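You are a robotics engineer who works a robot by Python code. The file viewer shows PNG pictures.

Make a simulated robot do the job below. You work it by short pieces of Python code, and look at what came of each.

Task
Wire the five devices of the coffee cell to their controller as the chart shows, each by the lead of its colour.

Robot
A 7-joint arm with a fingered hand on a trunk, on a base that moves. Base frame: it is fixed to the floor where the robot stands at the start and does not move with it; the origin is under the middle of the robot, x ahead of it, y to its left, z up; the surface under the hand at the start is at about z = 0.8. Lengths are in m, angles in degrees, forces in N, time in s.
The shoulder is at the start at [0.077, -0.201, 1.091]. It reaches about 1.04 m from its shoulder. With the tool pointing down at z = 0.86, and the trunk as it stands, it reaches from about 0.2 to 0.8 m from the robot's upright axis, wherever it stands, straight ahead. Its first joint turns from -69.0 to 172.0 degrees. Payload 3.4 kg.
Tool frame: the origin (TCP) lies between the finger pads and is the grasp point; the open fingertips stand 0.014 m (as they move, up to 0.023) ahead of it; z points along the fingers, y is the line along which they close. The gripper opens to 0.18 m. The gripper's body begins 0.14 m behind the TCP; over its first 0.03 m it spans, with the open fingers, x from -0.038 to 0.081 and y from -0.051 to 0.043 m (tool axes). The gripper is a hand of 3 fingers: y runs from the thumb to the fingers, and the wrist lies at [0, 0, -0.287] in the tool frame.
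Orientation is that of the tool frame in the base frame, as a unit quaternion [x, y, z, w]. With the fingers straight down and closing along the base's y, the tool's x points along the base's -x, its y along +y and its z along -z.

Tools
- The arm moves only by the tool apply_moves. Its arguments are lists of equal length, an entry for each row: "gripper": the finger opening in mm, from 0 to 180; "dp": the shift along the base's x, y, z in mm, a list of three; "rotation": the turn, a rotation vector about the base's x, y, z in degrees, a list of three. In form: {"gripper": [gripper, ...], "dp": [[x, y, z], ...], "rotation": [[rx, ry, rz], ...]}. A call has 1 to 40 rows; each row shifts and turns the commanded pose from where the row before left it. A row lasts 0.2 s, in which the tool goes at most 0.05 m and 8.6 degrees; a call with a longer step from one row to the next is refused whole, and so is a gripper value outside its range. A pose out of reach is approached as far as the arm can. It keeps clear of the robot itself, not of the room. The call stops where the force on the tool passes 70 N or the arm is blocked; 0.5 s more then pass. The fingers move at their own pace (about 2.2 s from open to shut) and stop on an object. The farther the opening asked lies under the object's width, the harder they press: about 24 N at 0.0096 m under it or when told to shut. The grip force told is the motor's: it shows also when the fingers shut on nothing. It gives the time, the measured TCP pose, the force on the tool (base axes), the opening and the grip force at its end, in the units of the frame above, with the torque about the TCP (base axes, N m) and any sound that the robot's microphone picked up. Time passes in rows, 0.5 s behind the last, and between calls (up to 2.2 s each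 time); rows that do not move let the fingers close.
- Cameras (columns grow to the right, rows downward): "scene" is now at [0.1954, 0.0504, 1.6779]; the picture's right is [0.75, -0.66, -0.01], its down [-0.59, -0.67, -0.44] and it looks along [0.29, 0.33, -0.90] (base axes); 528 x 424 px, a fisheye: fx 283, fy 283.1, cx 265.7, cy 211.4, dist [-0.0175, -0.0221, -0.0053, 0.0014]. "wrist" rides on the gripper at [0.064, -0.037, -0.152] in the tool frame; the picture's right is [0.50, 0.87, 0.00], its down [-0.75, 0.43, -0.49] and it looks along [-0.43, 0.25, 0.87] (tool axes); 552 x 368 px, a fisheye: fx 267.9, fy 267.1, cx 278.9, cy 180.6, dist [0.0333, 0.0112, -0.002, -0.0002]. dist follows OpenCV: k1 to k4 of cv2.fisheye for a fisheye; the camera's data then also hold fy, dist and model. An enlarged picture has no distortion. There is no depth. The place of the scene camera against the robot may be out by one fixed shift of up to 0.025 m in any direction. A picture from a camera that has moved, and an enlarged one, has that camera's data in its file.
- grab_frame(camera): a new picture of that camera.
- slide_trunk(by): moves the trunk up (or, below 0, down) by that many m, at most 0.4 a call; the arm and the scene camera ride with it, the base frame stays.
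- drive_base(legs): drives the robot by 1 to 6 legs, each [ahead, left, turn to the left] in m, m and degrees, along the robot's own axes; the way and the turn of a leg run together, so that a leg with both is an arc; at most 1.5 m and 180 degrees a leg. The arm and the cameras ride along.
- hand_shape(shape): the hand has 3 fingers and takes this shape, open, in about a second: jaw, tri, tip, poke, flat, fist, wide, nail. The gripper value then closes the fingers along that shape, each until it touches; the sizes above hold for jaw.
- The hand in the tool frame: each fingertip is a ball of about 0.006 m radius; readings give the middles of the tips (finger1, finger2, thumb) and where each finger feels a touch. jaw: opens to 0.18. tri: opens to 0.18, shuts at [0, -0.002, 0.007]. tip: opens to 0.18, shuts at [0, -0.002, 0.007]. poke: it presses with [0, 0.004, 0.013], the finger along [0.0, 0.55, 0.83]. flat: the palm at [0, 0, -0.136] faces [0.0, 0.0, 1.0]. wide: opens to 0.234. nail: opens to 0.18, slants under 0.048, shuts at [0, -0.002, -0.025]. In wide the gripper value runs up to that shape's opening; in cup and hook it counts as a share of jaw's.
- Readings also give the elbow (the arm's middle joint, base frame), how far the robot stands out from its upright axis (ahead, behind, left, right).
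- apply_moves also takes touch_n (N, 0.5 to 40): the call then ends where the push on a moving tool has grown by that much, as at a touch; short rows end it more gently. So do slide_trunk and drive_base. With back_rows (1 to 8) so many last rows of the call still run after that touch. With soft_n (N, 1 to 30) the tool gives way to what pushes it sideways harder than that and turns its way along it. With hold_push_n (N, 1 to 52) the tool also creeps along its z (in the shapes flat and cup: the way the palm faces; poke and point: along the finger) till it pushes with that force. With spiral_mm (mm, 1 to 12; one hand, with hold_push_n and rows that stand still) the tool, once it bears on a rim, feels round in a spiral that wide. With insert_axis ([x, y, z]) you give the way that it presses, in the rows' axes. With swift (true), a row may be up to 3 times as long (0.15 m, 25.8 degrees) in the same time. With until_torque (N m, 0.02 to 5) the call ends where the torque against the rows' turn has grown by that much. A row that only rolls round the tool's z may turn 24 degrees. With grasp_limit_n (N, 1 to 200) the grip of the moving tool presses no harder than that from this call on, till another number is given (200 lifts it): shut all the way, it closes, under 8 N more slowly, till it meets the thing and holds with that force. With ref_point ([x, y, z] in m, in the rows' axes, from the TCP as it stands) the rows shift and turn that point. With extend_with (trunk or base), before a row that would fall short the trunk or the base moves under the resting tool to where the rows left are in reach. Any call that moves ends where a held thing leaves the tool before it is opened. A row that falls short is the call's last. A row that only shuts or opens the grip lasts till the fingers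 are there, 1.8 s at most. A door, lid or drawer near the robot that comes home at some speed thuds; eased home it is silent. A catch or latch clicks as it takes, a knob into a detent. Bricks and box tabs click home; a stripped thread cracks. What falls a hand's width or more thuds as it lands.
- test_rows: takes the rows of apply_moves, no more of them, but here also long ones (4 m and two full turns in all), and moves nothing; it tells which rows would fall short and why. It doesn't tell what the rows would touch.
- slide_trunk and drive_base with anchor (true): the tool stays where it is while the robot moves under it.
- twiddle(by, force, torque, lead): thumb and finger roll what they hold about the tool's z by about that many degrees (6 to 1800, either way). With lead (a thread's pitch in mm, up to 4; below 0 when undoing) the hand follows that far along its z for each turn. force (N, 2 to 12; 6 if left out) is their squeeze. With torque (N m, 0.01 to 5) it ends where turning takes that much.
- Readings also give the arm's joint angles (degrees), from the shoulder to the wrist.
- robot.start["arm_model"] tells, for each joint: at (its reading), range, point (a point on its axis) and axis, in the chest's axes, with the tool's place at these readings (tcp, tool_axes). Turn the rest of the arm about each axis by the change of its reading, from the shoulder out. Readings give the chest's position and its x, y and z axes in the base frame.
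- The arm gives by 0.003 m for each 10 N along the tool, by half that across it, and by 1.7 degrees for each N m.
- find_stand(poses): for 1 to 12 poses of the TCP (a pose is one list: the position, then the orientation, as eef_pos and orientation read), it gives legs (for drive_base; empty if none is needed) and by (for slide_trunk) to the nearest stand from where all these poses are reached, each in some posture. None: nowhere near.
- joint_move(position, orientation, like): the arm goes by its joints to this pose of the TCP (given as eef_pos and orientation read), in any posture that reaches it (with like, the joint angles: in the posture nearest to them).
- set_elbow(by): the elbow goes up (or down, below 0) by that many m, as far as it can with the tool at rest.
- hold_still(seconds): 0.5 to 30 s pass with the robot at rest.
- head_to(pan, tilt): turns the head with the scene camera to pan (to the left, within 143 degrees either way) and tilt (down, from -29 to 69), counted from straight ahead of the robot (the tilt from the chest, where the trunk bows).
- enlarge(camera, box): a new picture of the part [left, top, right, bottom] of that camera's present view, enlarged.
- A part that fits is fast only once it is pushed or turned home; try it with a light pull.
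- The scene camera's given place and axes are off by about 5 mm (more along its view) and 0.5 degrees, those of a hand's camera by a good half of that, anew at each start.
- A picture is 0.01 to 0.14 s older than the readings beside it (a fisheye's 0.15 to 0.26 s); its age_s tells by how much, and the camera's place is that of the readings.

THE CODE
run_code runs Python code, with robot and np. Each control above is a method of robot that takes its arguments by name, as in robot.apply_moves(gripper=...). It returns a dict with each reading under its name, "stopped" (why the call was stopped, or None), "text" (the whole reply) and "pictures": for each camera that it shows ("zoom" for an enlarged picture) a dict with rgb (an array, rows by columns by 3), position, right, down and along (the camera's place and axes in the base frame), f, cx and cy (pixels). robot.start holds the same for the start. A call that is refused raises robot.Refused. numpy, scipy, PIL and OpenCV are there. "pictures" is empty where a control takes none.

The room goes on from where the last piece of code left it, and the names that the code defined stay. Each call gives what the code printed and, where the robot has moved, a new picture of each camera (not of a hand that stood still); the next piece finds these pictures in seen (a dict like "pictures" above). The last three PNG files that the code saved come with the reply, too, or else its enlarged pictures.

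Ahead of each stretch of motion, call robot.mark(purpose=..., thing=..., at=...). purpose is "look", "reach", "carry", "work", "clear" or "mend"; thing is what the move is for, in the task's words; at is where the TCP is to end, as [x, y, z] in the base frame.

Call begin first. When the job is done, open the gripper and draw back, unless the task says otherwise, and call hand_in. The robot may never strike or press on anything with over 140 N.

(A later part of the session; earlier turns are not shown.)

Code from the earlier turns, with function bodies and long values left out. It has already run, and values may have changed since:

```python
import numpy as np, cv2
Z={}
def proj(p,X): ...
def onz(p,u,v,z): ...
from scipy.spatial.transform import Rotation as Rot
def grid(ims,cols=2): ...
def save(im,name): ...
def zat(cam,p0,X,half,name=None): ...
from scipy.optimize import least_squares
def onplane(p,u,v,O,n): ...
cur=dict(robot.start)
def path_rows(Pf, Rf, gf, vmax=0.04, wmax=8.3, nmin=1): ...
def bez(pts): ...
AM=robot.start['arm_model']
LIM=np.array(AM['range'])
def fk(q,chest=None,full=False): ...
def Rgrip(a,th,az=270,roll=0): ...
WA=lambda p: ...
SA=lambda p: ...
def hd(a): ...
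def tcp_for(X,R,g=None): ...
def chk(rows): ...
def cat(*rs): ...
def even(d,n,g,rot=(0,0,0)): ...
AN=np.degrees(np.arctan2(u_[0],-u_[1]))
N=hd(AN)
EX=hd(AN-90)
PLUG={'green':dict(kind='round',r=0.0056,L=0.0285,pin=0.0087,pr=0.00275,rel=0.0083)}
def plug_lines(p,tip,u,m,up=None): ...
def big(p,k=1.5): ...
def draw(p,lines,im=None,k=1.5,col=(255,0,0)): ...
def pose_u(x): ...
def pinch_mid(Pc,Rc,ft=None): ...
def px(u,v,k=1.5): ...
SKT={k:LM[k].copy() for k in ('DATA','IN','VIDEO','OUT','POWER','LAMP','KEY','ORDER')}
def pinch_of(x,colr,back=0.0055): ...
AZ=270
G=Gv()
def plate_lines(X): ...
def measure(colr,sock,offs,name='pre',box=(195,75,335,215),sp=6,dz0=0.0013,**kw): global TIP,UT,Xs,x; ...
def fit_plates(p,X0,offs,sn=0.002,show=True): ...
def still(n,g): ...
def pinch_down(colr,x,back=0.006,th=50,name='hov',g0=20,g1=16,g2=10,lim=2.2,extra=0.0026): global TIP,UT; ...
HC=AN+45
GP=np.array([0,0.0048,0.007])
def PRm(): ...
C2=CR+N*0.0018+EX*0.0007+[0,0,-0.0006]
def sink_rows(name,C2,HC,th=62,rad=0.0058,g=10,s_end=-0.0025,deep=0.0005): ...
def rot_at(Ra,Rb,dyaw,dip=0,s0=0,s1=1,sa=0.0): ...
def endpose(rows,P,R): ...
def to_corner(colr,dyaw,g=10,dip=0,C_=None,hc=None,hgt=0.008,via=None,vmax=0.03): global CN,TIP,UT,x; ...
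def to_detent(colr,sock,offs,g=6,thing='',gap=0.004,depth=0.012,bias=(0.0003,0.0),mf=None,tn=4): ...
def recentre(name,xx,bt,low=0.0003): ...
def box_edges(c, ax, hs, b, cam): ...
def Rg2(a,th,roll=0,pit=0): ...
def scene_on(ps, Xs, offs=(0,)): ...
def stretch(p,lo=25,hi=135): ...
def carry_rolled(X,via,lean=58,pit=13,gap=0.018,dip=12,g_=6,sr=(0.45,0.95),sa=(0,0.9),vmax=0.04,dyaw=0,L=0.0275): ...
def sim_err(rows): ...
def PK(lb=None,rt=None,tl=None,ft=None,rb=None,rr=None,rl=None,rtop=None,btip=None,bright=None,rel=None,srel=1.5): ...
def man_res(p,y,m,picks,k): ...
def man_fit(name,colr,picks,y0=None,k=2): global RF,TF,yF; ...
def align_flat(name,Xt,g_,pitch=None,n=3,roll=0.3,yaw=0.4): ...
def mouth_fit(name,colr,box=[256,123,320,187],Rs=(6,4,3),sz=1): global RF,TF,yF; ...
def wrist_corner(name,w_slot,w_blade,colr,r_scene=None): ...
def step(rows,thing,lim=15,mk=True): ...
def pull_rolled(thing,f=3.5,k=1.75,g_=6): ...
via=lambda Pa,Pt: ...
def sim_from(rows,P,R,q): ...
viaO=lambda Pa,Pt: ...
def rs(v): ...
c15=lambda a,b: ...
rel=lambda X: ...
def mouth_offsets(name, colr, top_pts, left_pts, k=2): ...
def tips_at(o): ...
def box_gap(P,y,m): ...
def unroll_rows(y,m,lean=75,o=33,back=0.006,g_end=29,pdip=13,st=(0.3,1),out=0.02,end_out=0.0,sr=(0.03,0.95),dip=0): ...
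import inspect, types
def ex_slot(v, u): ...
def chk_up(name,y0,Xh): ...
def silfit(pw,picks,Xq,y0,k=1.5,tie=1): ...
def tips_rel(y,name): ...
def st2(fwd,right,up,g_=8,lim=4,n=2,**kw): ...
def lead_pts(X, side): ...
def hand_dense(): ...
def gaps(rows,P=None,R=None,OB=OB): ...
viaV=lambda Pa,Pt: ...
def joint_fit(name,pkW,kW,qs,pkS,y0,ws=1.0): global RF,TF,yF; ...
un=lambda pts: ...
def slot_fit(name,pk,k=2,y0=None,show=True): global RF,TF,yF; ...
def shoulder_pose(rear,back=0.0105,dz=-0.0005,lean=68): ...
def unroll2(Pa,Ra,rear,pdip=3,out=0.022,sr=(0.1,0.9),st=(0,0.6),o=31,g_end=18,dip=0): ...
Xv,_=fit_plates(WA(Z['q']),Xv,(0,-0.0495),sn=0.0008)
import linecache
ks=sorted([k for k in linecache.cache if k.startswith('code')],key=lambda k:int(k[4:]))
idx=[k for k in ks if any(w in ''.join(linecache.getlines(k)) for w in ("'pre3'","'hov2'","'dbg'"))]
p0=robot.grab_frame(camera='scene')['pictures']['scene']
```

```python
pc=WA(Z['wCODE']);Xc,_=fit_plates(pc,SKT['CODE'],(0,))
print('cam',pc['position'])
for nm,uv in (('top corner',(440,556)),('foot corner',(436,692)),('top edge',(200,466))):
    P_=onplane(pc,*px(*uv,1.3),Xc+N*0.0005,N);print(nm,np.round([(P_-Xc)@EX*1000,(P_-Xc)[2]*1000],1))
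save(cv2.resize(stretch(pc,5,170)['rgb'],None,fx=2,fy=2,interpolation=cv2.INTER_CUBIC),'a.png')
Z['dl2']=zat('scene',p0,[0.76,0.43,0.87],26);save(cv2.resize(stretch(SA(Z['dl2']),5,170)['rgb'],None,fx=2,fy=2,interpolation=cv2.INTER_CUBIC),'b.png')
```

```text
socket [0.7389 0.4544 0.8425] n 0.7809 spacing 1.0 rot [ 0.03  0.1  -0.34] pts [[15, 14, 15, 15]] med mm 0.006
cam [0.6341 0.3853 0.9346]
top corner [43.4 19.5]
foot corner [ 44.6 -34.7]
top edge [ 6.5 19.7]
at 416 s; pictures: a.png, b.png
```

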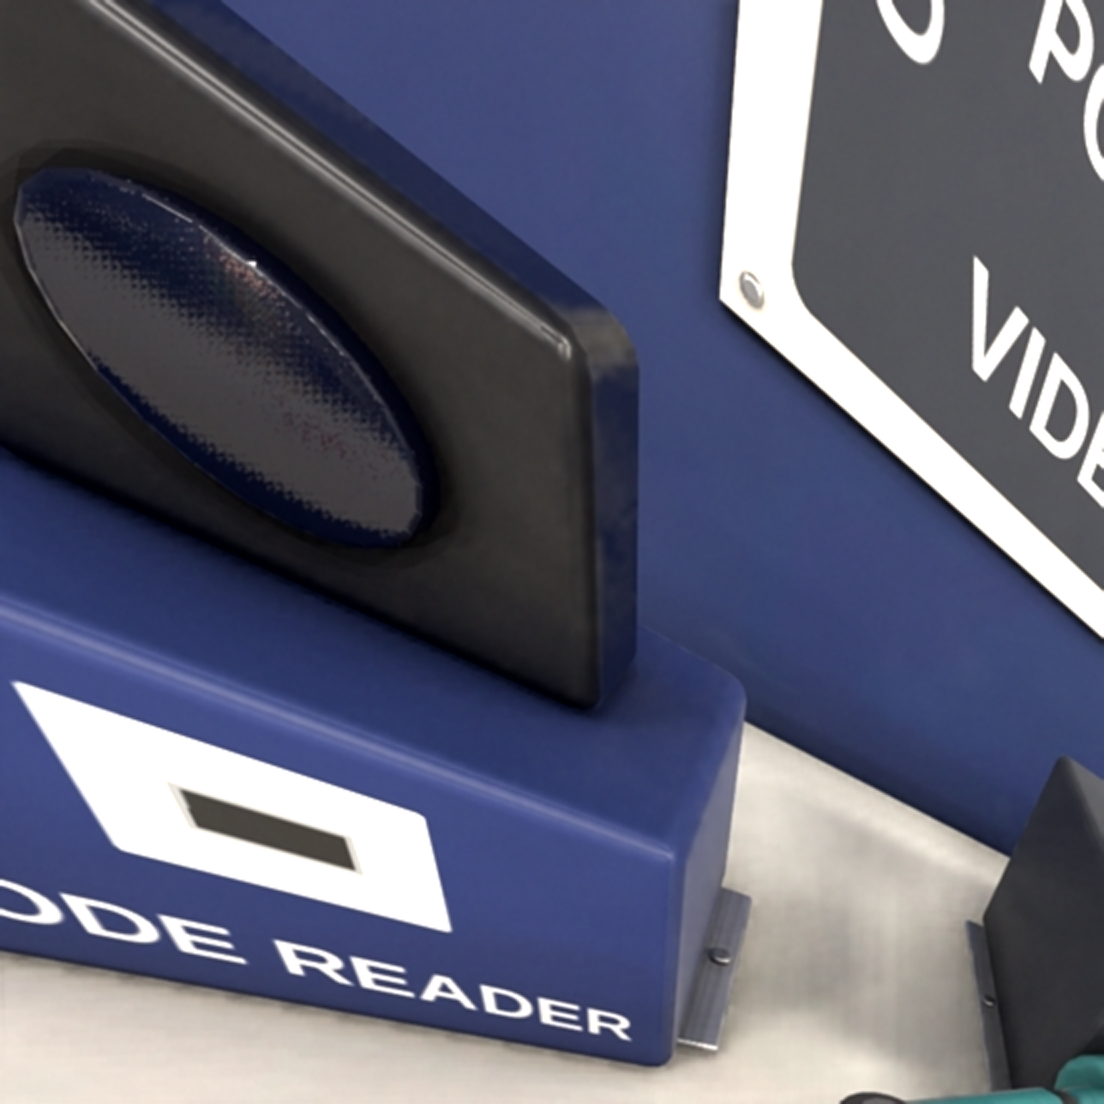

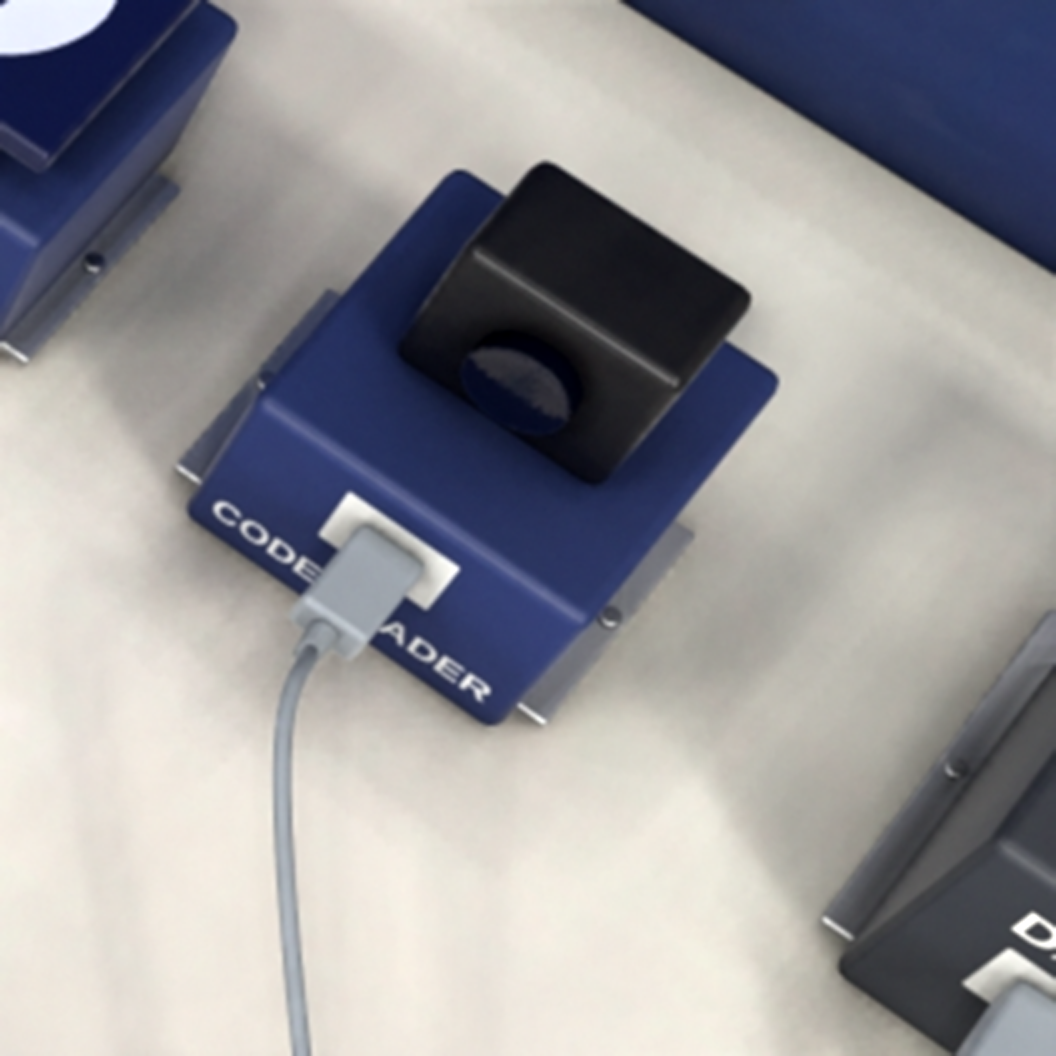

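```python
qs=scene_on(Z['dl2'],Xc)
UP=np.array([0,0,1.])
def dev_edges(X,v,cam):
    hw,top,bot,D,b,f0=v
    c_=X+N*(f0+D/2)+UP*(top+bot)/2
    return box_edges(c_,[N,-EX,UP],[D/2,hw,(top-bot)/2],b,np.array(cam))
def sil_res(p,E,pts,k):
    o=[]
    S=[proj(p,np.array([e[0],e[1]])) for e in E if e[2]]
    for q_ in (np.array(pts,float)+0.5)/k-0.5:
        best_=None
        for a,b in S:
            d_=(b-a)/np.linalg.norm(b-a);t=np.clip((q_-a)@d_,0,np.linalg.norm(b-a));dist=np.linalg.norm(q_-a-t*d_)
            if best_ is None or dist<best_[0]: best_=(dist,(q_-a)@[-d_[1],d_[0]])
        o.append(best_[1])
    return o
W_=[(20,955),(300,1005),(600,1058),(743,735),(727,870),(660,637),(720,670)]
S_=[(760,407),(700,484),(430,197),(350,290),(475,177),(495,190),(740,350),(765,365),(215,534),(470,714),(240,437),(200,492),(545,672),(515,708)]
f=lambda v:np.r_[sil_res(pc,dev_edges(Xc,v/1000,pc['position']),W_,2),sil_res(qs,dev_edges(Xc,v/1000,qs['position']),S_,2),(v[4]-3)/1,(v[5]-0.6)/0.4]
s=least_squares(f,[45,21,-38,80,3,0.6],loss='soft_l1');vD=s.x/1000;print(np.round(s.x,2),np.round(s.fun,1),np.round(np.sqrt(np.diag(np.linalg.inv(s.jac.T@s.jac))),2))
L=lambda p_:[np.array([e[0],e[1]]) for e in dev_edges(Xc,vD,p_['position'])]
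save(grid([draw(stretch(pc,5,170),L(pc),k=1.5),draw(stretch(qs,5,170),L(qs)+plate_lines(Xc),k=1.5)]),'a.png')
zt=Xc[2]+vD[1]
for p_,uv in ((qs,(598,484)),(qs,(400,352)),(pc,(592,710))):
    P_=onz(p_,*px(*uv,2),zt);print('cube foot: fwd,right',np.round([(P_-Xc)@N*1000,(P_-Xc)@EX*1000],1))
```

```text
head picture shift px [-7.9  6.2]
[ 43.97  19.39 -39.63  88.34   3.16   0.64] [-0.5  0.   0.8 -0.3  0.2 -0.1 -0.  -0.6  0.1 -0.8 -0.6 -0.3 -0.3  0.1  0.6 -0.  -0.1  3.   1.3  0.4  1.3  0.2  0.1] [0.19 0.53 0.87 0.81 1.01 0.39]
cube foot: fwd,right [34.1 26.6]
cube foot: fwd,right [ 33.7 -26.1]
cube foot: fwd,right [37.  25.3]
at 416 s; pictures: a.png
```

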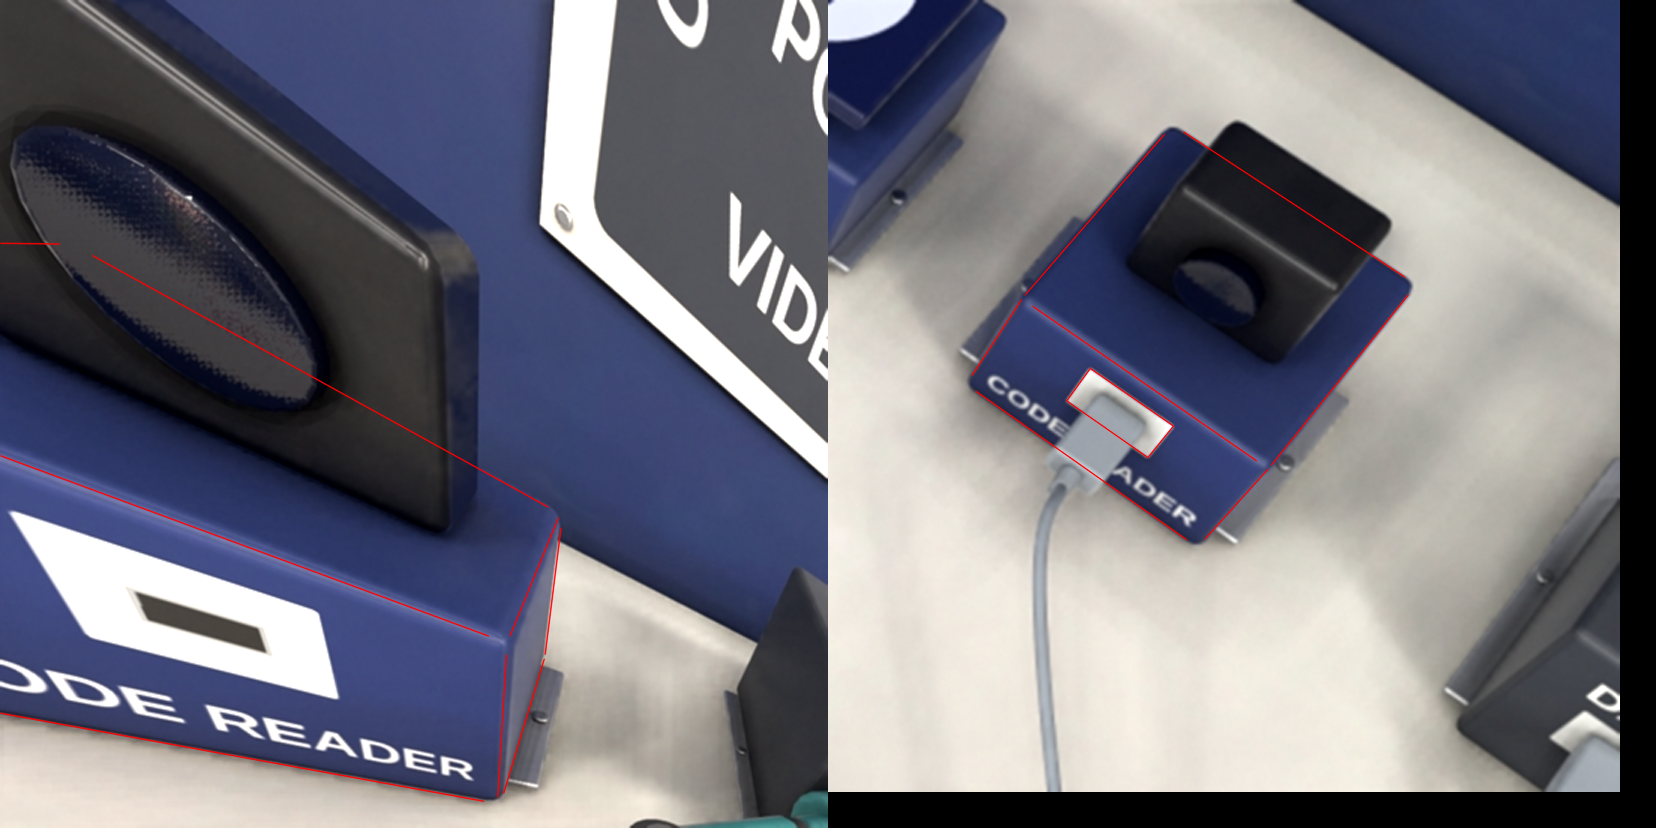

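```python
colr='yellow';m=PLUG[colr]
CD=lambda X:X+EX*vD[0]+N*vD[5]+UP*vD[1]
SKT['CODE']=np.array([0.7378,0.4548,0.8418]);C3=CD(SKT['CODE']);print(C3)
Z['y2']=zat('scene',p0,[0.36,0.575,0.806],16);py=SA(Z['y2'])
pl_=SA(Z['yl']);XY=[]
for tip,end in (((477,57),(505,178)),((380,76),(406,197))):
    t_=onz(pl_,*px(*tip,1.4),0.8058);e_=onz(pl_,*px(*end,1.4),0.8058);a=np.degrees(np.arctan2(*(t_-e_)[1::-1]));XY.append(np.r_[t_,a,0]);print(np.round(XY[-1],4),np.linalg.norm(t_-e_))
save(draw(py,sum([plug_lines(py,x_[:3],pose_u(x_)[0],m) for x_ in XY],[]),k=1.5),'a.png')
poses=[]
for x_ in XY:
    Rg=Rgrip(x_[3],50);poses.append([*tcp_for(pinch_of(x_,colr,0.009),Rg),*Rg.as_quat()])
Rc_=Rgrip(HC,55);poses.append([*(C3+[0,0,0.012]),*Rc_.as_quat()])
for k in ('IN','CUP'): poses.append([*(SKT[k]-N*0.025),*Rgrip(AN,70).as_quat()])
print(robot.find_stand(poses=[list(map(float,p_)) for p_ in poses])['text'])
```

```text
[0.7429 0.4111 0.8612]
[ 0.3883  0.5825  0.8058 60.2139  0.    ] 0.05024346847331772
[ 0.3542  0.6024  0.8058 60.4402  0.    ] 0.04993468387691893
legs: []
by: 0.0
at 416 s; pictures: scene, wrist, a.png
```

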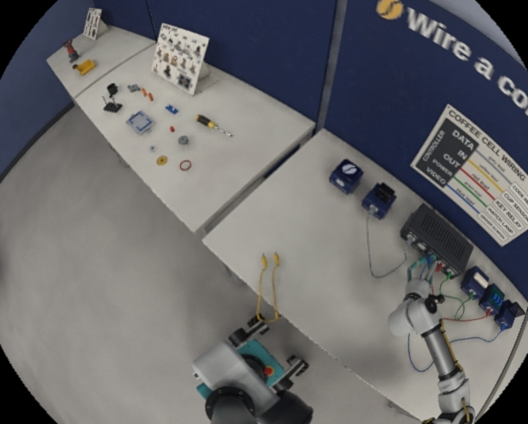

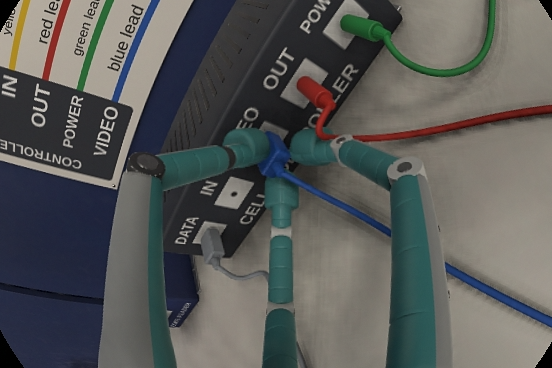

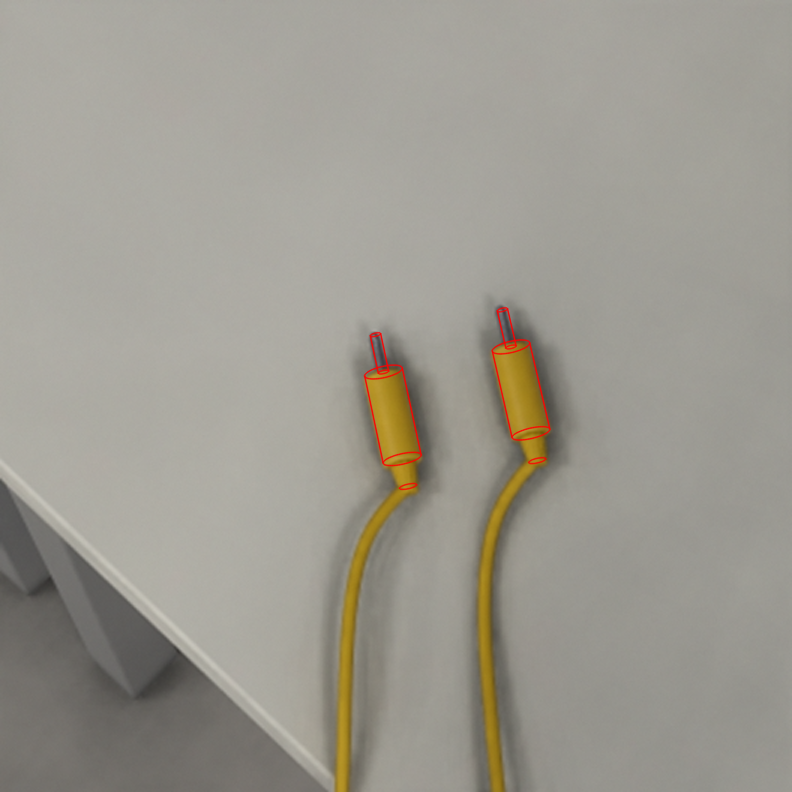

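```python
pre=cat(even(N*0.001,1,16),still(1,27),even(-N*0.014+[0,0,0.001],1,27),even(-N*0.02+[0,0,0.006],1,24))
Pa,Ra=endpose(pre,*PRm());q0=np.array(cur['joint angles'])
def leg(Pa,Ra,Pt,Rt,via,dyaw,g,dip=0,s0=0,s1=0.95,sa=0,vmax=0.047): return path_rows(bez([Pa,*via,Pt]),rot_at(Ra,Rt,dyaw,dip,s0,s1,sa),lambda s:g,vmax)
x1=XY[0];R1=Rgrip(x1[3],50);P1=tcp_for(pinch_of(x1,colr,0.0095),R1)+[0,0,0.014]
for dip in (0,10,20):
  for s1 in (0.7,0.95):
    r1=leg(Pa,Ra,P1,R1,[Pa-N*0.07+[0,0.01,0.08],P1+[0.10,-0.08,0.10]],55,20,dip,0,s1)
    print(dip,s1,end=' ');chk(cat(pre,r1));e=sim_from(r1,Pa,Ra,q0);print(e[:,0].max(),e[:,4].max(),e[:,5].min(),e[len(e)//2],e[-1])
```

```text
0 0.7 19 rows: every row is in reach
202 142 -115 [  0   8  -1 -28 140 -81 -63  42] [  0  -6   9 -71 141 -92 -81  63]
0 0.95 19 rows: every row is in reach
197 144 -115 [ 19   1   4 -37 144 -88 -73  54] [  0  -1  13 -74 141 -89 -82  70]
10 0.7 20 rows: every row is in reach
199 142 -116 [  0  11  -1 -30 139 -85 -58  43] [  0  -6   9 -71 141 -93 -81  63]
10 0.95 19 rows: every row is in reach
199 144 -116 [  0   9   0 -37 143 -95 -61  52] [  0  -3  11 -73 141 -90 -82  68]
20 0.7 21 rows: every row is in reach
193 142 -115 [  0  18  -1 -28 136 -94 -51  42] [  0  -7   8 -71 141 -93 -81  62]
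20 0.95 20 rows: every row is in reach
193 142 -116 [   0   16   -1  -40  139 -101  -51   54] [  0  -3  12 -73 141 -90 -82  68]
at 416 s; pictures: scene, wrist
```

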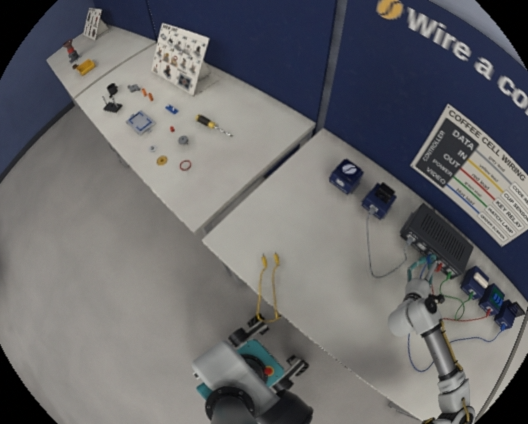

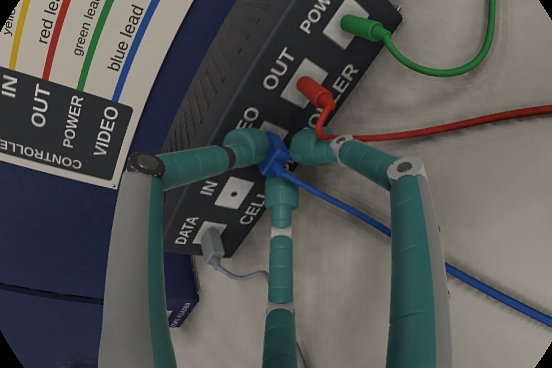

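```python
def coarse_rows(rows,k):
    o=dict(gripper=[],dp=[],rotation=[])
    for i in range(0,len(rows['dp']),k):
        R_=Rot.identity()
        for r_ in rows['rotation'][i:i+k]: R_=Rot.from_rotvec(np.radians(r_))*R_
        o['gripper'].append(20);o['dp'].append(list(np.sum(rows['dp'][i:i+k],0)));o['rotation'].append(list(np.degrees(R_.as_rotvec())))
    return o
r1=leg(Pa,Ra,P1,R1,[Pa-N*0.07+[0,0.01,0.08],P1+[0.10,-0.08,0.10]],55,20,10,0,0.85)
Pg=P1-[0,0,0.014];Rk=Rgrip(HC,50);Pk=C3+[0,0,0.023]
r2=cat(even([0,0,-0.014],1,10),leg(Pg,R1,Pk,Rk,[Pg+[0,-0.005,0.08],Pk-hd(HC-25)*0.12+[0,0,0.03]],-10,10))
Rk2=Rgrip(HC,62);Pk2=C3+[0,0,0.009];Ri=Rgrip(AN,70);Pi=SKT['IN']-N*0.045
r3=cat(even(Pk2-Pk,1,6,np.degrees((Rk2*Rk.inv()).as_rotvec())),leg(Pk2,Rk2,Pi,Ri,[Pk2-hd(HC)*0.05+[0,0,0.03],Pi-N*0.05+[0,0.03,0.05]],-45,6),even(N*0.025,1,6))
x2=XY[1];R2=Rgrip(x2[3],50);P2=tcp_for(pinch_of(x2,colr,0.0095),R2)+[0,0,0.014];Pj=Pi+N*0.025
r4=leg(Pj,Ri,P2,R2,[Pj-N*0.1+[0,0.01,0.08],P2+[0.10,-0.08,0.10]],55,20,10,0,0.85)
Pg2=P2-[0,0,0.014];r5=cat(even([0,0,-0.014],1,10),leg(Pg2,R2,Pk,Rk,[Pg2+[0,-0.005,0.08],Pk-hd(HC-25)*0.12+[0,0,0.03]],-10,10))
Pu=SKT['CUP']-N*0.045
r6=cat(even(Pk2-Pk,1,6,np.degrees((Rk2*Rk.inv()).as_rotvec())),leg(Pk2,Rk2,Pu,Ri,[Pk2-hd(HC)*0.06+[0,0,0.03],Pu-N*0.06+[0,-0.05,0.05]],-45,6),even(N*0.025,1,6))
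al=[coarse_rows(r,k) for r,k in ((pre,4),(r1,3),(r2,3),(r3,3),(r4,3),(r5,3),(r6,3))];print([len(a['dp']) for a in al])
chk(cat(*al[:4]));chk(cat(*al[:6]))
al=[coarse_rows(r,k) for r,k in ((pre,4),(r1,4),(r2,4),(r3,3),(r4,4),(r5,4),(r6,3))];print([len(a['dp']) for a in al]);chk(cat(*al))
```

```text
[1, 5, 5, 4, 6, 5, 4]
15 rows: would fall short: row 14, 15 (row 14: joint 5 at its end (1 is at the shoulder); short by 0.035 m and 9.0 degrees; another posture of the arm reaches the last pose; with extend_with the robot looks for a place from which the rows are in reach)
26 rows: would fall short: row 14, 15 (row 14: joint 5 at its end (1 is at the shoulder); short by 0.035 m and 9.0 degrees; another posture of the arm reaches the last pose; with extend_with the robot looks for a place from which the rows are in reach)
[1, 4, 4, 4, 4, 4, 4]
25 rows: would fall short: row 12, 13 (row 12: joint 5 at its end (1 is at the shoulder); short by 0.035 m and 9.0 degrees; another posture of the arm reaches the last pose; with extend_with the robot looks for a place from which the rows are in reach)
at 416 s; pictures: scene, wrist
```

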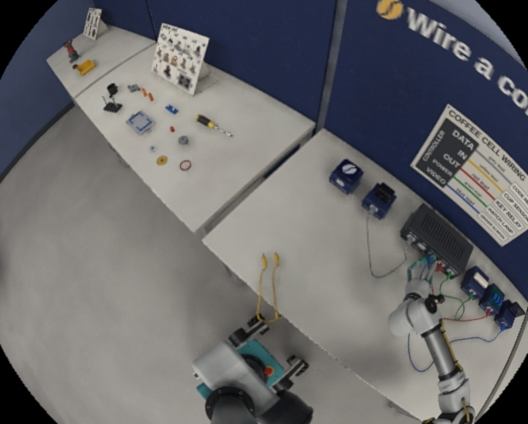

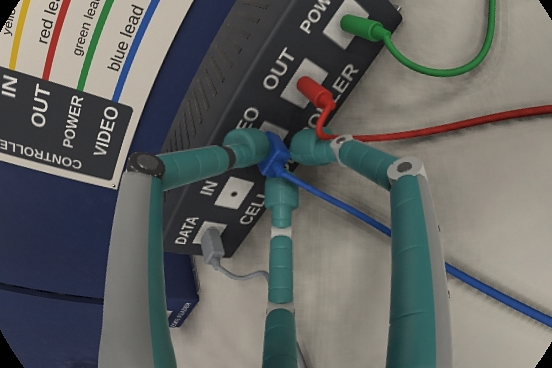

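```python
for roll in (-8,-14,-20,-26):
  for lean in (70,74):
    Ri=Rg2(AN,lean,roll);
    r3=cat(even(Pk2-Pk,1,6,np.degrees((Rk2*Rk.inv()).as_rotvec())),leg(Pk2,Rk2,Pi,Ri,[Pk2-hd(HC)*0.05+[0,0,0.03],Pi-N*0.05+[0,0.03,0.05]],-45,6))
    al=[coarse_rows(r,k) for r,k in ((pre,4),(r1,3),(r2,2),(r3,1))]+[even(N*0.03,1,6)]
    print(roll,lean,end=' ');chk(cat(*al))
```

```text
-8 70 24 rows: would fall short: row 21 (row 21: joint 5 at its end (1 is at the shoulder); short by 0.023 m and 6.0 degrees; another posture of the arm reaches the last pose; with extend_with the robot looks for a place from which the rows are in reach)
-8 74 24 rows: would fall short: row 20, 21, 22, 23, 24 (row 20: joint 5 at its end (1 is at the shoulder); short by 0.021 m and 5.0 degrees; another posture of the arm reaches the last pose; with extend_with the robot looks for a place from which the rows are in reach)
-14 70 24 rows: would fall short: row 20 (row 20: joint 5 at its end (1 is at the shoulder); short by 0.009 m and 2.0 degrees; another posture of the arm reaches the last pose; with extend_with the robot looks for a place from which the rows are in reach)
-14 74 24 rows: would fall short: row 20, 21, 22, 23, 24 (row 20: joint 5 at its end (1 is at the shoulder); short by 0.022 m and 5.0 degrees; another posture of the arm reaches the last pose; with extend_with the robot looks for a place from which the rows are in reach)
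-20 70 25 rows: would fall short: row 21 (row 21: joint 5 at its end (1 is at the shoulder); short by 0.023 m and 6.0 degrees; another posture of the arm reaches the last pose; with extend_with the robot looks for a place from which the rows are in reach)
-20 74 25 rows: would fall short: row 20, 21, 22, 23, 24, 25 (row 20: joint 5 at its end (1 is at the shoulder); short by 0.008 m and 2.0 degrees; another posture of the arm reaches the last pose; with extend_with the robot looks for a place from which the rows are in reach)
-26 70 25 rows: would fall short: row 21 (row 21: joint 5 at its end (1 is at the shoulder); short by 0.027 m and 7.0 degrees; another posture of the arm reaches the last pose; with extend_with the robot looks for a place from which the rows are in reach)
-26 74 25 rows: would fall short: row 20, 21, 22, 23, 24, 25 (row 20: joint 5 at its end (1 is at the shoulder); short by 0.014 m and 3.0 degrees; another posture of the arm reaches the last pose; with extend_with the robot looks for a place from which the rows are in reach)
at 416 s; pictures: scene, wrist
```

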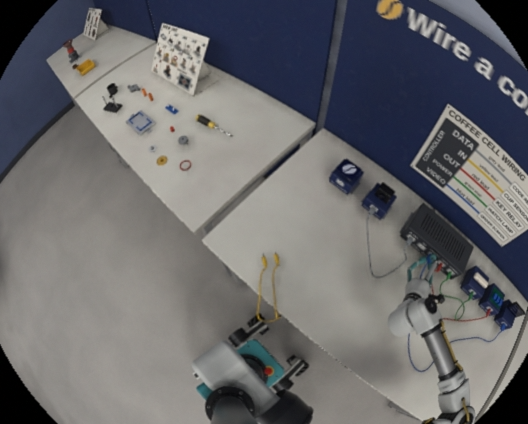

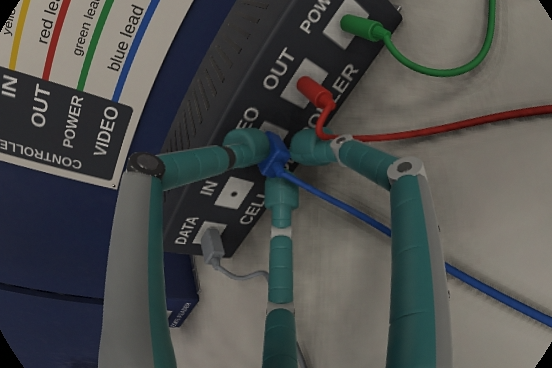

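```python
q1=np.array([92,54,-91,122,-158,64,80.])
rr=cat(r1,r2,even(Pk2-Pk,2,6,np.degrees((Rk2*Rk.inv()).as_rotvec())))
e=sim_from(rr,Pa,Ra,q1);print(e[[0,3,7,len(r1['dp'])-1,len(r1['dp'])+6,-3,-1]])
Ri=Rg2(AN,70)
for dip in (-20,-12,0):
  for sa in (0,0.3):
    r3=cat(even(Pk2-Pk,1,6,np.degrees((Rk2*Rk.inv()).as_rotvec())),leg(Pk2,Rk2,Pi,Ri,[Pk2-hd(HC)*0.05+[0,0,0.03],Pi-N*0.05+[0,0.03,0.05]],-45,6,dip=dip,sa=sa))
    al=[coarse_rows(r,k) for r,k in ((pre,4),(r1,3),(r2,2),(r3,1))]+[even(N*0.03,1,6)]
    print(dip,sa,end=' ');chk(cat(*al))
```

```text
[[ 136   16  -23   12  133 -103 -107   10]
 [   0   13   -6  -12  136 -102  -74   35]
 [   0   10    0  -34  142  -92  -60   49]
 [   0   -5   10  -72  141  -92  -81   65]
 [   0   15   13  -51  131  -74  -75   64]
 [   0   30   12  -37   94  -75  -89   46]
 [   0   21    9  -31   98  -70 -100   36]]
-20 0 26 rows: would fall short: row 23, 24, 25, 26 (row 23: joint 2, 5 at its end (1 is at the shoulder); short by 0.008 m and 3.0 degrees; another posture of the arm reaches the last pose; with extend_with the robot looks for a place from which the rows are in reach)
-20 0.3 27 rows: would fall short: row 24, 25, 26, 27 (row 24: joint 2, 5 at its end (1 is at the shoulder); short by 0.005 m and 3.0 degrees; another posture of the arm reaches the last pose; with extend_with the robot looks for a place from which the rows are in reach)
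-12 0 25 rows: would fall short: row 22, 23, 24, 25 (row 22: joint 2, 5 at its end (1 is at the shoulder); short by 0.01 m and 4.0 degrees; another posture of the arm reaches the last pose; with extend_with the robot looks for a place from which the rows are in reach)
-12 0.3 26 rows: would fall short: row 23, 24, 25, 26 (row 23: joint 5 at its end (1 is at the shoulder); short by 0.014 m and 5.0 degrees; another posture of the arm reaches the last pose; with extend_with the robot looks for a place from which the rows are in reach)
0 0 24 rows: would fall short: row 21, 22, 23, 24 (row 21: joint 5 at its end (1 is at the shoulder); short by 0.021 m and 5.0 degrees; another posture of the arm reaches the last pose; with extend_with the robot looks for a place from which the rows are in reach)
0 0.3 25 rows: would fall short: row 22, 23, 24, 25 (row 22: joint 5 at its end (1 is at the shoulder); short by 0.016 m and 5.0 degrees; another posture of the arm reaches the last pose; with extend_with the robot looks for a place from which the rows are in reach)
at 416 s; pictures: scene, wrist
```

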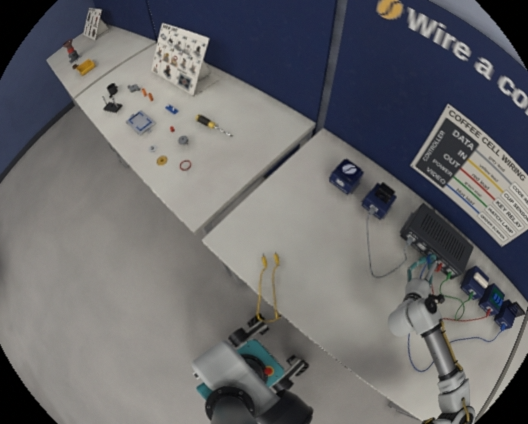

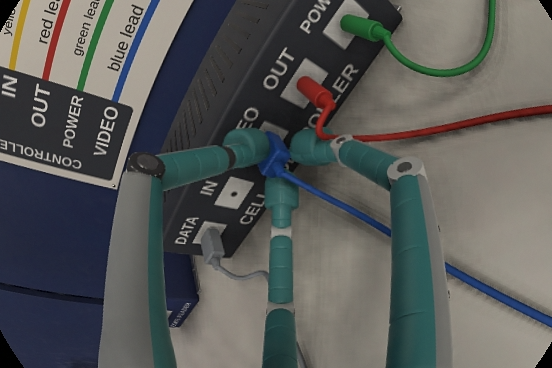

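```python
print(LIM.tolist())
def ik2(P,R,q,it=25):
    q=np.array(q,float);Rm=R.as_matrix()
    for k in range(it):
        p_,Rt_,pts,axs=fk(q,None,True);e=np.r_[P-p_,0.3*Rot.from_matrix(Rm@Rt_.T).as_rotvec()];J=np.r_[np.cross(axs,p_-pts).T,0.3*axs.T];w=np.ones(7)
        for _ in range(3):
            Jw=J*w;dq=w*(Jw.T@np.linalg.solve(Jw@Jw.T+1e-5*np.eye(6),e));qn=q+np.degrees(dq);bad=(qn<LIM[:,0])|(qn>LIM[:,1])
            if not (bad&(w>0)).any(): break
            w[bad]=0
        dq*=min(1,0.15/max(np.abs(dq).max(),1e-9));q=np.clip(q+np.degrees(dq),LIM[:,0],LIM[:,1])
        if np.linalg.norm(e)<1e-4: break
    return q,np.linalg.norm(e)
def sim2(rows,P,R,q):
    o=[]
    for d_,r_ in zip(rows['dp'],rows['rotation']):
        for _ in range(2):
            P=P+np.array(d_)/2000;R=Rot.from_rotvec(np.radians(r_)/2)*R;q,e=ik2(P,R,q)
        o.append((round(e*1000),*np.round(q).astype(int),*np.round(fk(q,None,True)[2][3]*100).astype(int)))
    return np.array(o)
r3=leg(Pk2,Rk2,Pi,Ri,[Pk2-hd(HC)*0.05+[0,0,0.03],Pi-N*0.05+[0,0.03,0.05]],-45,6)
e=sim2(cat(pre,rr,r3),*PRm(),q0);print(len(pre['dp']),len(r1['dp']),len(r2['dp']));print(e[::2])
```

```text
[[-66.0, 170.0], [-23.0, 147.0], [-147.0, 147.0], [2.0, 144.0], [-164.0, 164.0], [-115.0, 115.0], [-172.0, 172.0]]
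4 15 14
[[ 607   96   40  -95  120 -164   63   57   42    1  121]
 [ 600   96   40  -95  120 -164   63   57   43    1  121]
 [ 564   96   41  -95  120 -164   63   48   42    0  121]
 [ 495   96   43  -95  120 -164   63   31   42   -2  121]
 [ 346   96   59  -95  120 -164   63  -42   37  -10  119]
 [ 326   96   48  -95  120 -164   63  -41   41   -4  120]
 [ 329   96   37  -95  120 -164   63  -38   43    3  121]
 [ 349   96   25  -95  120 -164   63  -35   44   10  121]
 [ 372   96   15  -95  120 -164   63  -28   44   17  121]
 [ 382   96   10  -95  120 -164   63  -24   44   20  121]
 [ 383   96   11  -95  120 -164   63  -23   44   20  121]
 [ 366   96   17  -95  120 -164   63  -28   44   16  121]
 [ 359   96   28  -95  120 -164   63  -38   44    9  121]
 [ 367   96   36  -95  120 -164   63  -43   43    3  121]
 [ 394   96   42  -95  120 -164   63  -43   42   -1  121]
 [ 347   83   37  -96   56 -164   63 -119   45    3  113]
 [ 360   83   37  -96   56 -164   63 -119   45    3  113]
 [ 389   67   42  -75   56 -164   63 -139   43   -1  103]
 [ 400   68   44  -76   56 -164   63 -135   43   -2  105]
 [ 428   72   49  -80   56 -164   63 -127   42   -5  107]
 [ 471   77   54  -84   56 -164   63 -112   40   -8  110]
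 [ 490  110   17 -141   56 -164   63  -45   41   16  128]]
at 416 s; pictures: none, as the robot has not moved
```

```python
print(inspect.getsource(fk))
fn=inspect.getsourcefile(fk);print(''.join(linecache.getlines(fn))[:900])
# which globals do my helpers rely on?
import dis
def gl(fn_,seen_=None):
    o=set()
    def rec(co):
        for i in dis.get_instructions(co):
            if i.opname=='LOAD_GLOBAL': o.add(i.argval)
        for c_ in co.co_consts:
            if hasattr(c_,'co_code'): rec(c_)
    rec(fn_.__code__);return o
use={}
for k,v in list(globals().items()):
    if isinstance(v,types.FunctionType) and v.__code__.co_filename.startswith('code'):
        for n_ in gl(v):
            if n_ in globals() and len(n_)<=4: use.setdefault(n_,[]).append(k)
print({k:(type(globals()[k]).__name__,v[:4]) for k,v in use.items() if k not in('np','cv2','Rot','N','EX','Z','cur','PLUG')})
```

```text
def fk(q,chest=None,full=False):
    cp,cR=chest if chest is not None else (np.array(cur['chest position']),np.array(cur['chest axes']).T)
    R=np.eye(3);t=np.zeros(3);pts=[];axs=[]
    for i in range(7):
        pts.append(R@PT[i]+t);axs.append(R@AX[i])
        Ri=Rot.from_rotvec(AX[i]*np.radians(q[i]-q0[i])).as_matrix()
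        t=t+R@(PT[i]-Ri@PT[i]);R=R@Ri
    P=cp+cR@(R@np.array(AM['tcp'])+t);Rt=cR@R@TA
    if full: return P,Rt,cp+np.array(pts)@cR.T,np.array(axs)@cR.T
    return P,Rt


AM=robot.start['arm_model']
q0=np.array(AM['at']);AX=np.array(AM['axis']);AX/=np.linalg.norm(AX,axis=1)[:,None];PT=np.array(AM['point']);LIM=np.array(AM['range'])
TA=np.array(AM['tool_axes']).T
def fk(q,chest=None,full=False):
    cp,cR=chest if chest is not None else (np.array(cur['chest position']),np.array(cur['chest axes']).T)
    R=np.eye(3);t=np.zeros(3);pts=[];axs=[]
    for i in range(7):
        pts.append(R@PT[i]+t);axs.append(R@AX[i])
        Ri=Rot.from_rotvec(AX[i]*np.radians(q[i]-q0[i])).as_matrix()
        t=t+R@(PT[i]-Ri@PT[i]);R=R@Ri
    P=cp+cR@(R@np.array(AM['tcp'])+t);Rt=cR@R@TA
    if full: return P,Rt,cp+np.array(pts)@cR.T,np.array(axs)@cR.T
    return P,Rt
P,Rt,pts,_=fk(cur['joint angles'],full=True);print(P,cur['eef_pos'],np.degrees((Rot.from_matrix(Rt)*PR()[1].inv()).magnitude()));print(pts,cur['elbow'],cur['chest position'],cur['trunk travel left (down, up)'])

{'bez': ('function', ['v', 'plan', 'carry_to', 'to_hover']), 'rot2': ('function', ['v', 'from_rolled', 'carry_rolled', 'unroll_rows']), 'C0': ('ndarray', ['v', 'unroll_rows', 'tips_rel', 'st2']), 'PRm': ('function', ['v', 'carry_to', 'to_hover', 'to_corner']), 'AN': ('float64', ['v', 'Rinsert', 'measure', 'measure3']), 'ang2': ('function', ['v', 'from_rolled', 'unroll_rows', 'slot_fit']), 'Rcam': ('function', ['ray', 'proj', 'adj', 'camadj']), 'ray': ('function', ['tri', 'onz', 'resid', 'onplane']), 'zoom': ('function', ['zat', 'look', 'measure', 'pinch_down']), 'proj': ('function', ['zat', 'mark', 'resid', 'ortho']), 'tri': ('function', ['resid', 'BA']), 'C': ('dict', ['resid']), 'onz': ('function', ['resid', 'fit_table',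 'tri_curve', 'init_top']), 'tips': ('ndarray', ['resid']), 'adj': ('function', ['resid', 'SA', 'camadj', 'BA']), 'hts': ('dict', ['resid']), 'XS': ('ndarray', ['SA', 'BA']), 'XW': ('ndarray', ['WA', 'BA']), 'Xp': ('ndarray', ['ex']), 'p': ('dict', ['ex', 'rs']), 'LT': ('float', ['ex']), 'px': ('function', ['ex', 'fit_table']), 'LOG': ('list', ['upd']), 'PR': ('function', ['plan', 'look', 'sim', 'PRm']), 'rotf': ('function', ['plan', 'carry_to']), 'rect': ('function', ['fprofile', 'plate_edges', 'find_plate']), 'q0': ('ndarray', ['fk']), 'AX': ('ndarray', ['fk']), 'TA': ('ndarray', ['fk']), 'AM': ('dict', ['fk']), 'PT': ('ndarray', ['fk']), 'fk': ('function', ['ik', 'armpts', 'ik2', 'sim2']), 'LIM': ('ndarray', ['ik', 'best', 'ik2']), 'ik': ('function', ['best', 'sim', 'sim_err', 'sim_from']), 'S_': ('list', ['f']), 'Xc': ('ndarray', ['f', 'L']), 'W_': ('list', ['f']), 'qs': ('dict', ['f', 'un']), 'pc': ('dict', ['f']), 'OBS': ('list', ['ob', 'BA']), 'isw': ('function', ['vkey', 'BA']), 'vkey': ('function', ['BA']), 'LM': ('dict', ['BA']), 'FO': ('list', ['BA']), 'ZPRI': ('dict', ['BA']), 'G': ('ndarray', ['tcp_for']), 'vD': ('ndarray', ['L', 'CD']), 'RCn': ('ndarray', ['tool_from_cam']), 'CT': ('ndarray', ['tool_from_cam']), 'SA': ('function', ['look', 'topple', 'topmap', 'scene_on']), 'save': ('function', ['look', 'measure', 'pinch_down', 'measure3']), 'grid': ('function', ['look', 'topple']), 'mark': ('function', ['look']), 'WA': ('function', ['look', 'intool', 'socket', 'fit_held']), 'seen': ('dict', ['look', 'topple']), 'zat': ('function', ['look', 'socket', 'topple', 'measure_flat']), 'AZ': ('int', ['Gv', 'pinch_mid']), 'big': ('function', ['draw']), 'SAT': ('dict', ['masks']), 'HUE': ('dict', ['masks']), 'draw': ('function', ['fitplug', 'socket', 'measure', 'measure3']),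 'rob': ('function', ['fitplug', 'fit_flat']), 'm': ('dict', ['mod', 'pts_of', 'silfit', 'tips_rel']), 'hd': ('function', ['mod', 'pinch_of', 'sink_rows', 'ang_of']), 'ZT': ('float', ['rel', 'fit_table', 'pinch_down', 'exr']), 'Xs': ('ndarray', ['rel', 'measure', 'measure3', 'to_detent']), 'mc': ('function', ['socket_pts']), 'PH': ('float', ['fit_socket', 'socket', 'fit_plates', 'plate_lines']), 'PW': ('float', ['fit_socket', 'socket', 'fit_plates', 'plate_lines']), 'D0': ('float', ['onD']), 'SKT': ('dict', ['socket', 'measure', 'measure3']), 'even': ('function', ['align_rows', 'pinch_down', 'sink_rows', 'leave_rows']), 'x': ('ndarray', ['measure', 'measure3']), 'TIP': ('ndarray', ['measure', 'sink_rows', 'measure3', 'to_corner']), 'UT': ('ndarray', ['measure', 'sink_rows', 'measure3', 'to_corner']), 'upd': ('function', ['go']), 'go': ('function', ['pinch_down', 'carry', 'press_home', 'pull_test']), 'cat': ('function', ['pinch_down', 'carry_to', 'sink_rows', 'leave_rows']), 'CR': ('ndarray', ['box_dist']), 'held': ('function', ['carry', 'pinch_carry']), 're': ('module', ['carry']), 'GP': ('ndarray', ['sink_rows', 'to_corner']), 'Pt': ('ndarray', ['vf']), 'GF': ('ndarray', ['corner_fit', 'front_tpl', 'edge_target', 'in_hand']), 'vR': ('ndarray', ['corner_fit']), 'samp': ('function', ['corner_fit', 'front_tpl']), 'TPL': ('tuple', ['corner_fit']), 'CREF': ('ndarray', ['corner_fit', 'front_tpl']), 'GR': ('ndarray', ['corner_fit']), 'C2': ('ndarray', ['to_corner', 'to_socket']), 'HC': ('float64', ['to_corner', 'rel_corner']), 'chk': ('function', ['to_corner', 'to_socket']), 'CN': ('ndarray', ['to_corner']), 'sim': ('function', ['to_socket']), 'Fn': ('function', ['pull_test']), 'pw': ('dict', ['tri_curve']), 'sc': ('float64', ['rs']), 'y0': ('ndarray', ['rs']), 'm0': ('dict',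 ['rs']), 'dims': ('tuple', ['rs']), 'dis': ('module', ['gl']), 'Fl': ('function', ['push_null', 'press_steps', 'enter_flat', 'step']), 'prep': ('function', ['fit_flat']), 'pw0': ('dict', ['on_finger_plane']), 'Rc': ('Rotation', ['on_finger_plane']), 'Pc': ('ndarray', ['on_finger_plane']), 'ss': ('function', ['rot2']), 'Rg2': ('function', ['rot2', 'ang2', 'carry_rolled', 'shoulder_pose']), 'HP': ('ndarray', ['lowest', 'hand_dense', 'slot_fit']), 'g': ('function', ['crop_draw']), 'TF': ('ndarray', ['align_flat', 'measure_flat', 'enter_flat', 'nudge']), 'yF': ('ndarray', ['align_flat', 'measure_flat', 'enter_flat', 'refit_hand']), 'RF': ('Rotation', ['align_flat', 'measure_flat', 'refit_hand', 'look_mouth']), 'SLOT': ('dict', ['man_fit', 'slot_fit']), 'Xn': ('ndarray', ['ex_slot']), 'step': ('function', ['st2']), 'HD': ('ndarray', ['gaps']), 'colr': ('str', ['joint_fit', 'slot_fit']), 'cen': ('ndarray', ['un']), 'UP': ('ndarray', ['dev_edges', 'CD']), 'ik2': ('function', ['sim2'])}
at 416 s; pictures: none, as the robot has not moved
```

```python
q0=np.array(AM['at']);qc=np.array(cur['joint angles'])
e=sim2(cat(pre,rr,r3),*PRm(),qc);print(len(pre['dp']),len(r1['dp']),len(r2['dp']));print(e[::2]);print(e[-1])
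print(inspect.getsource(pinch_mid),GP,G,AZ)
```

```text
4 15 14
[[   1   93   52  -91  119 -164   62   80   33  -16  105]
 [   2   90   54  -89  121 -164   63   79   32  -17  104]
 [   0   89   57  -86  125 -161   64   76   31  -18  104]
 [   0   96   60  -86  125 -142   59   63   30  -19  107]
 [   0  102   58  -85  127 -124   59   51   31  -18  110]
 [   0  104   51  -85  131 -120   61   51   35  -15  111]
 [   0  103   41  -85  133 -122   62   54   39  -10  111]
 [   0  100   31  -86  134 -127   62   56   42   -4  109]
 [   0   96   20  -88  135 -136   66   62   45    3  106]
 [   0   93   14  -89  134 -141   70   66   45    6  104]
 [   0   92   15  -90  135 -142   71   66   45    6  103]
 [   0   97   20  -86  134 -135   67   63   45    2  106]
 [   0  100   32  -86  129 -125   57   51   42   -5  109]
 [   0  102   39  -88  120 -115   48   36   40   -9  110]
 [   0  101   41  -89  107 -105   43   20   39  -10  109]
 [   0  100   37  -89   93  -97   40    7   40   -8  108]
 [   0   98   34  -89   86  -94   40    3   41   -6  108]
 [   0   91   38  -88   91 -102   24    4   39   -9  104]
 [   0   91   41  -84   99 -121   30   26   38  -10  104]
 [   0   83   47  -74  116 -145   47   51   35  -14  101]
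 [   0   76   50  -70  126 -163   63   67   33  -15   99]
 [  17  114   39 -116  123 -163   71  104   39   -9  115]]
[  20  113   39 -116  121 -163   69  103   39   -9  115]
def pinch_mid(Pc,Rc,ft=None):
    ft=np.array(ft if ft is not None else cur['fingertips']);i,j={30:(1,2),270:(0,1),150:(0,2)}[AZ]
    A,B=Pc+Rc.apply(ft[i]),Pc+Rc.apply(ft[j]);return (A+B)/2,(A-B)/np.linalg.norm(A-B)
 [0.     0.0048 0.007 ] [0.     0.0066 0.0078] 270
at 416 s; pictures: none, as the robot has not moved
```

```python
def swivel(P,R,q,chest=None,n=60,stepd=3):
    # walk the null space both ways, ignoring limits
    def solve(q):
        for k in range(30):
            p_,Rt_,pts,axs=fk(q,chest,True);e=np.r_[P-p_,0.3*Rot.from_matrix(R.as_matrix()@Rt_.T).as_rotvec()];J=np.r_[np.cross(axs,p_-pts).T,0.3*axs.T]
            dq=J.T@np.linalg.solve(J@J.T+1e-6*np.eye(6),e);dq*=min(1,0.15/max(np.abs(dq).max(),1e-9));q=q+np.degrees(dq)
            if np.linalg.norm(e)<1e-5: break
        return q,J,pts
    q,J,pts=solve(np.array(q,float));out=[(q,pts[3])]
    for sg in (1,-1):
        qq,JJ=q,J;v0=np.linalg.svd(J)[2][-1]*sg
        for i in range(n):
            v=np.linalg.svd(JJ)[2][-1];v=v*np.sign(v@v0);v0=v;qq,JJ,pts=solve(qq+v*stepd);out.insert(0 if sg<0 else len(out),(qq,pts[3]))
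    return out
cp,cR=np.array(cur['chest position']),np.array(cur['chest axes']).T
for nm,dch in (('now',[0,0,0]),('trunk -0.08',[0,0,-0.08]),('left 0.1',[0,0.1,0]),('back 0.08',[-0.08,0,0])):
    print(nm)
    o=swivel(SKT['IN']-N*0.028+[0,0,0.003],Rg2(AN,72),qc,(cp+dch,cR),n=24,stepd=5)
    for q_,el in o[::6]: print('  ',np.round(q_).astype(int),np.round(el,2))
```

```text
now
   [  31   23  -20  121 -177   63   26] [ 0.23 -0.01  0.76]
   [  42   35  -35  121 -177   65   45] [ 0.27 -0.08  0.83]
   [  57   43  -54  121 -177   67   61] [ 0.3  -0.12  0.9 ]
   [  74   47  -74  121 -176   68   76] [ 0.34 -0.13  0.97]
   [  91   46  -94  121 -174   69   89] [ 0.36 -0.13  1.04]
   [ 107   40 -113  120 -173   70  104] [ 0.39 -0.1   1.11]
   [ 121   30 -131  120 -171   70  121] [ 0.41 -0.05  1.19]
   [ 131   15 -146  119 -168   69  140] [0.42 0.04 1.25]
   [ 136   -2 -158  119 -166   68  161] [0.41 0.15 1.29]
trunk -0.08
   [  39   21  -17  125 -172   74   23] [ 0.27 -0.    0.7 ]
   [  50   34  -32  124 -169   74   41] [ 0.3  -0.08  0.77]
   [  65   43  -50  123 -167   73   57] [ 0.33 -0.12  0.85]
   [  82   48  -70  123 -165   72   71] [ 0.35 -0.14  0.93]
   [  99   47  -90  123 -163   70   84] [ 0.36 -0.14  1.  ]
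   [ 116   43 -110  122 -162   68   98] [ 0.37 -0.11  1.08]
   [ 131   33 -128  122 -160   66  115] [ 0.38 -0.06  1.16]
   [ 141   19 -143  122 -160   63  134] [0.38 0.02 1.23]
   [ 148    3 -154  122 -161   60  155] [0.36 0.12 1.27]
left 0.1
   [  29   40  -16  120 -165   54   32] [ 0.2  -0.02  0.82]
   [  41   52  -33  121 -168   54   50] [ 0.23 -0.07  0.89]
   [  57   58  -53  121 -170   54   65] [ 0.25 -0.09  0.95]
   [  74   61  -74  122 -173   55   77] [ 0.27 -0.1   1.  ]
   [  92   60  -95  122 -174   56   88] [ 0.29 -0.09  1.05]
   [ 109   56 -116  122 -176   57  101] [ 0.32 -0.08  1.11]
   [ 123   47 -135  123 -178   59  116] [ 0.35 -0.04  1.18]
   [ 132   33 -150  123 -180   62  135] [0.38 0.03 1.24]
   [ 137   16 -163  123 -180   66  156] [0.4  0.13 1.28]
back 0.08
   [  38   17  -18  106 -175   56   20] [0.19 0.02 0.77]
   [  48   29  -34  106 -175   57   39] [ 0.22 -0.05  0.83]
   [  61   38  -53  106 -174   58   56] [ 0.25 -0.09  0.9 ]
   [  76   42  -73  106 -173   59   72] [ 0.28 -0.11  0.97]
   [  92   41  -93  105 -172   59   87] [ 0.3  -0.1   1.04]
   [ 107   36 -113  105 -170   59  103] [ 0.32 -0.08  1.12]
   [ 120   26 -131  105 -169   58  120] [ 0.34 -0.02  1.19]
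   [ 129   13 -147  105 -168   57  140] [0.35 0.06 1.24]
   [ 133   -3 -161  105 -167   56  161] [0.34 0.16 1.27]
at 416 s; pictures: none, as the robot has not moved
```

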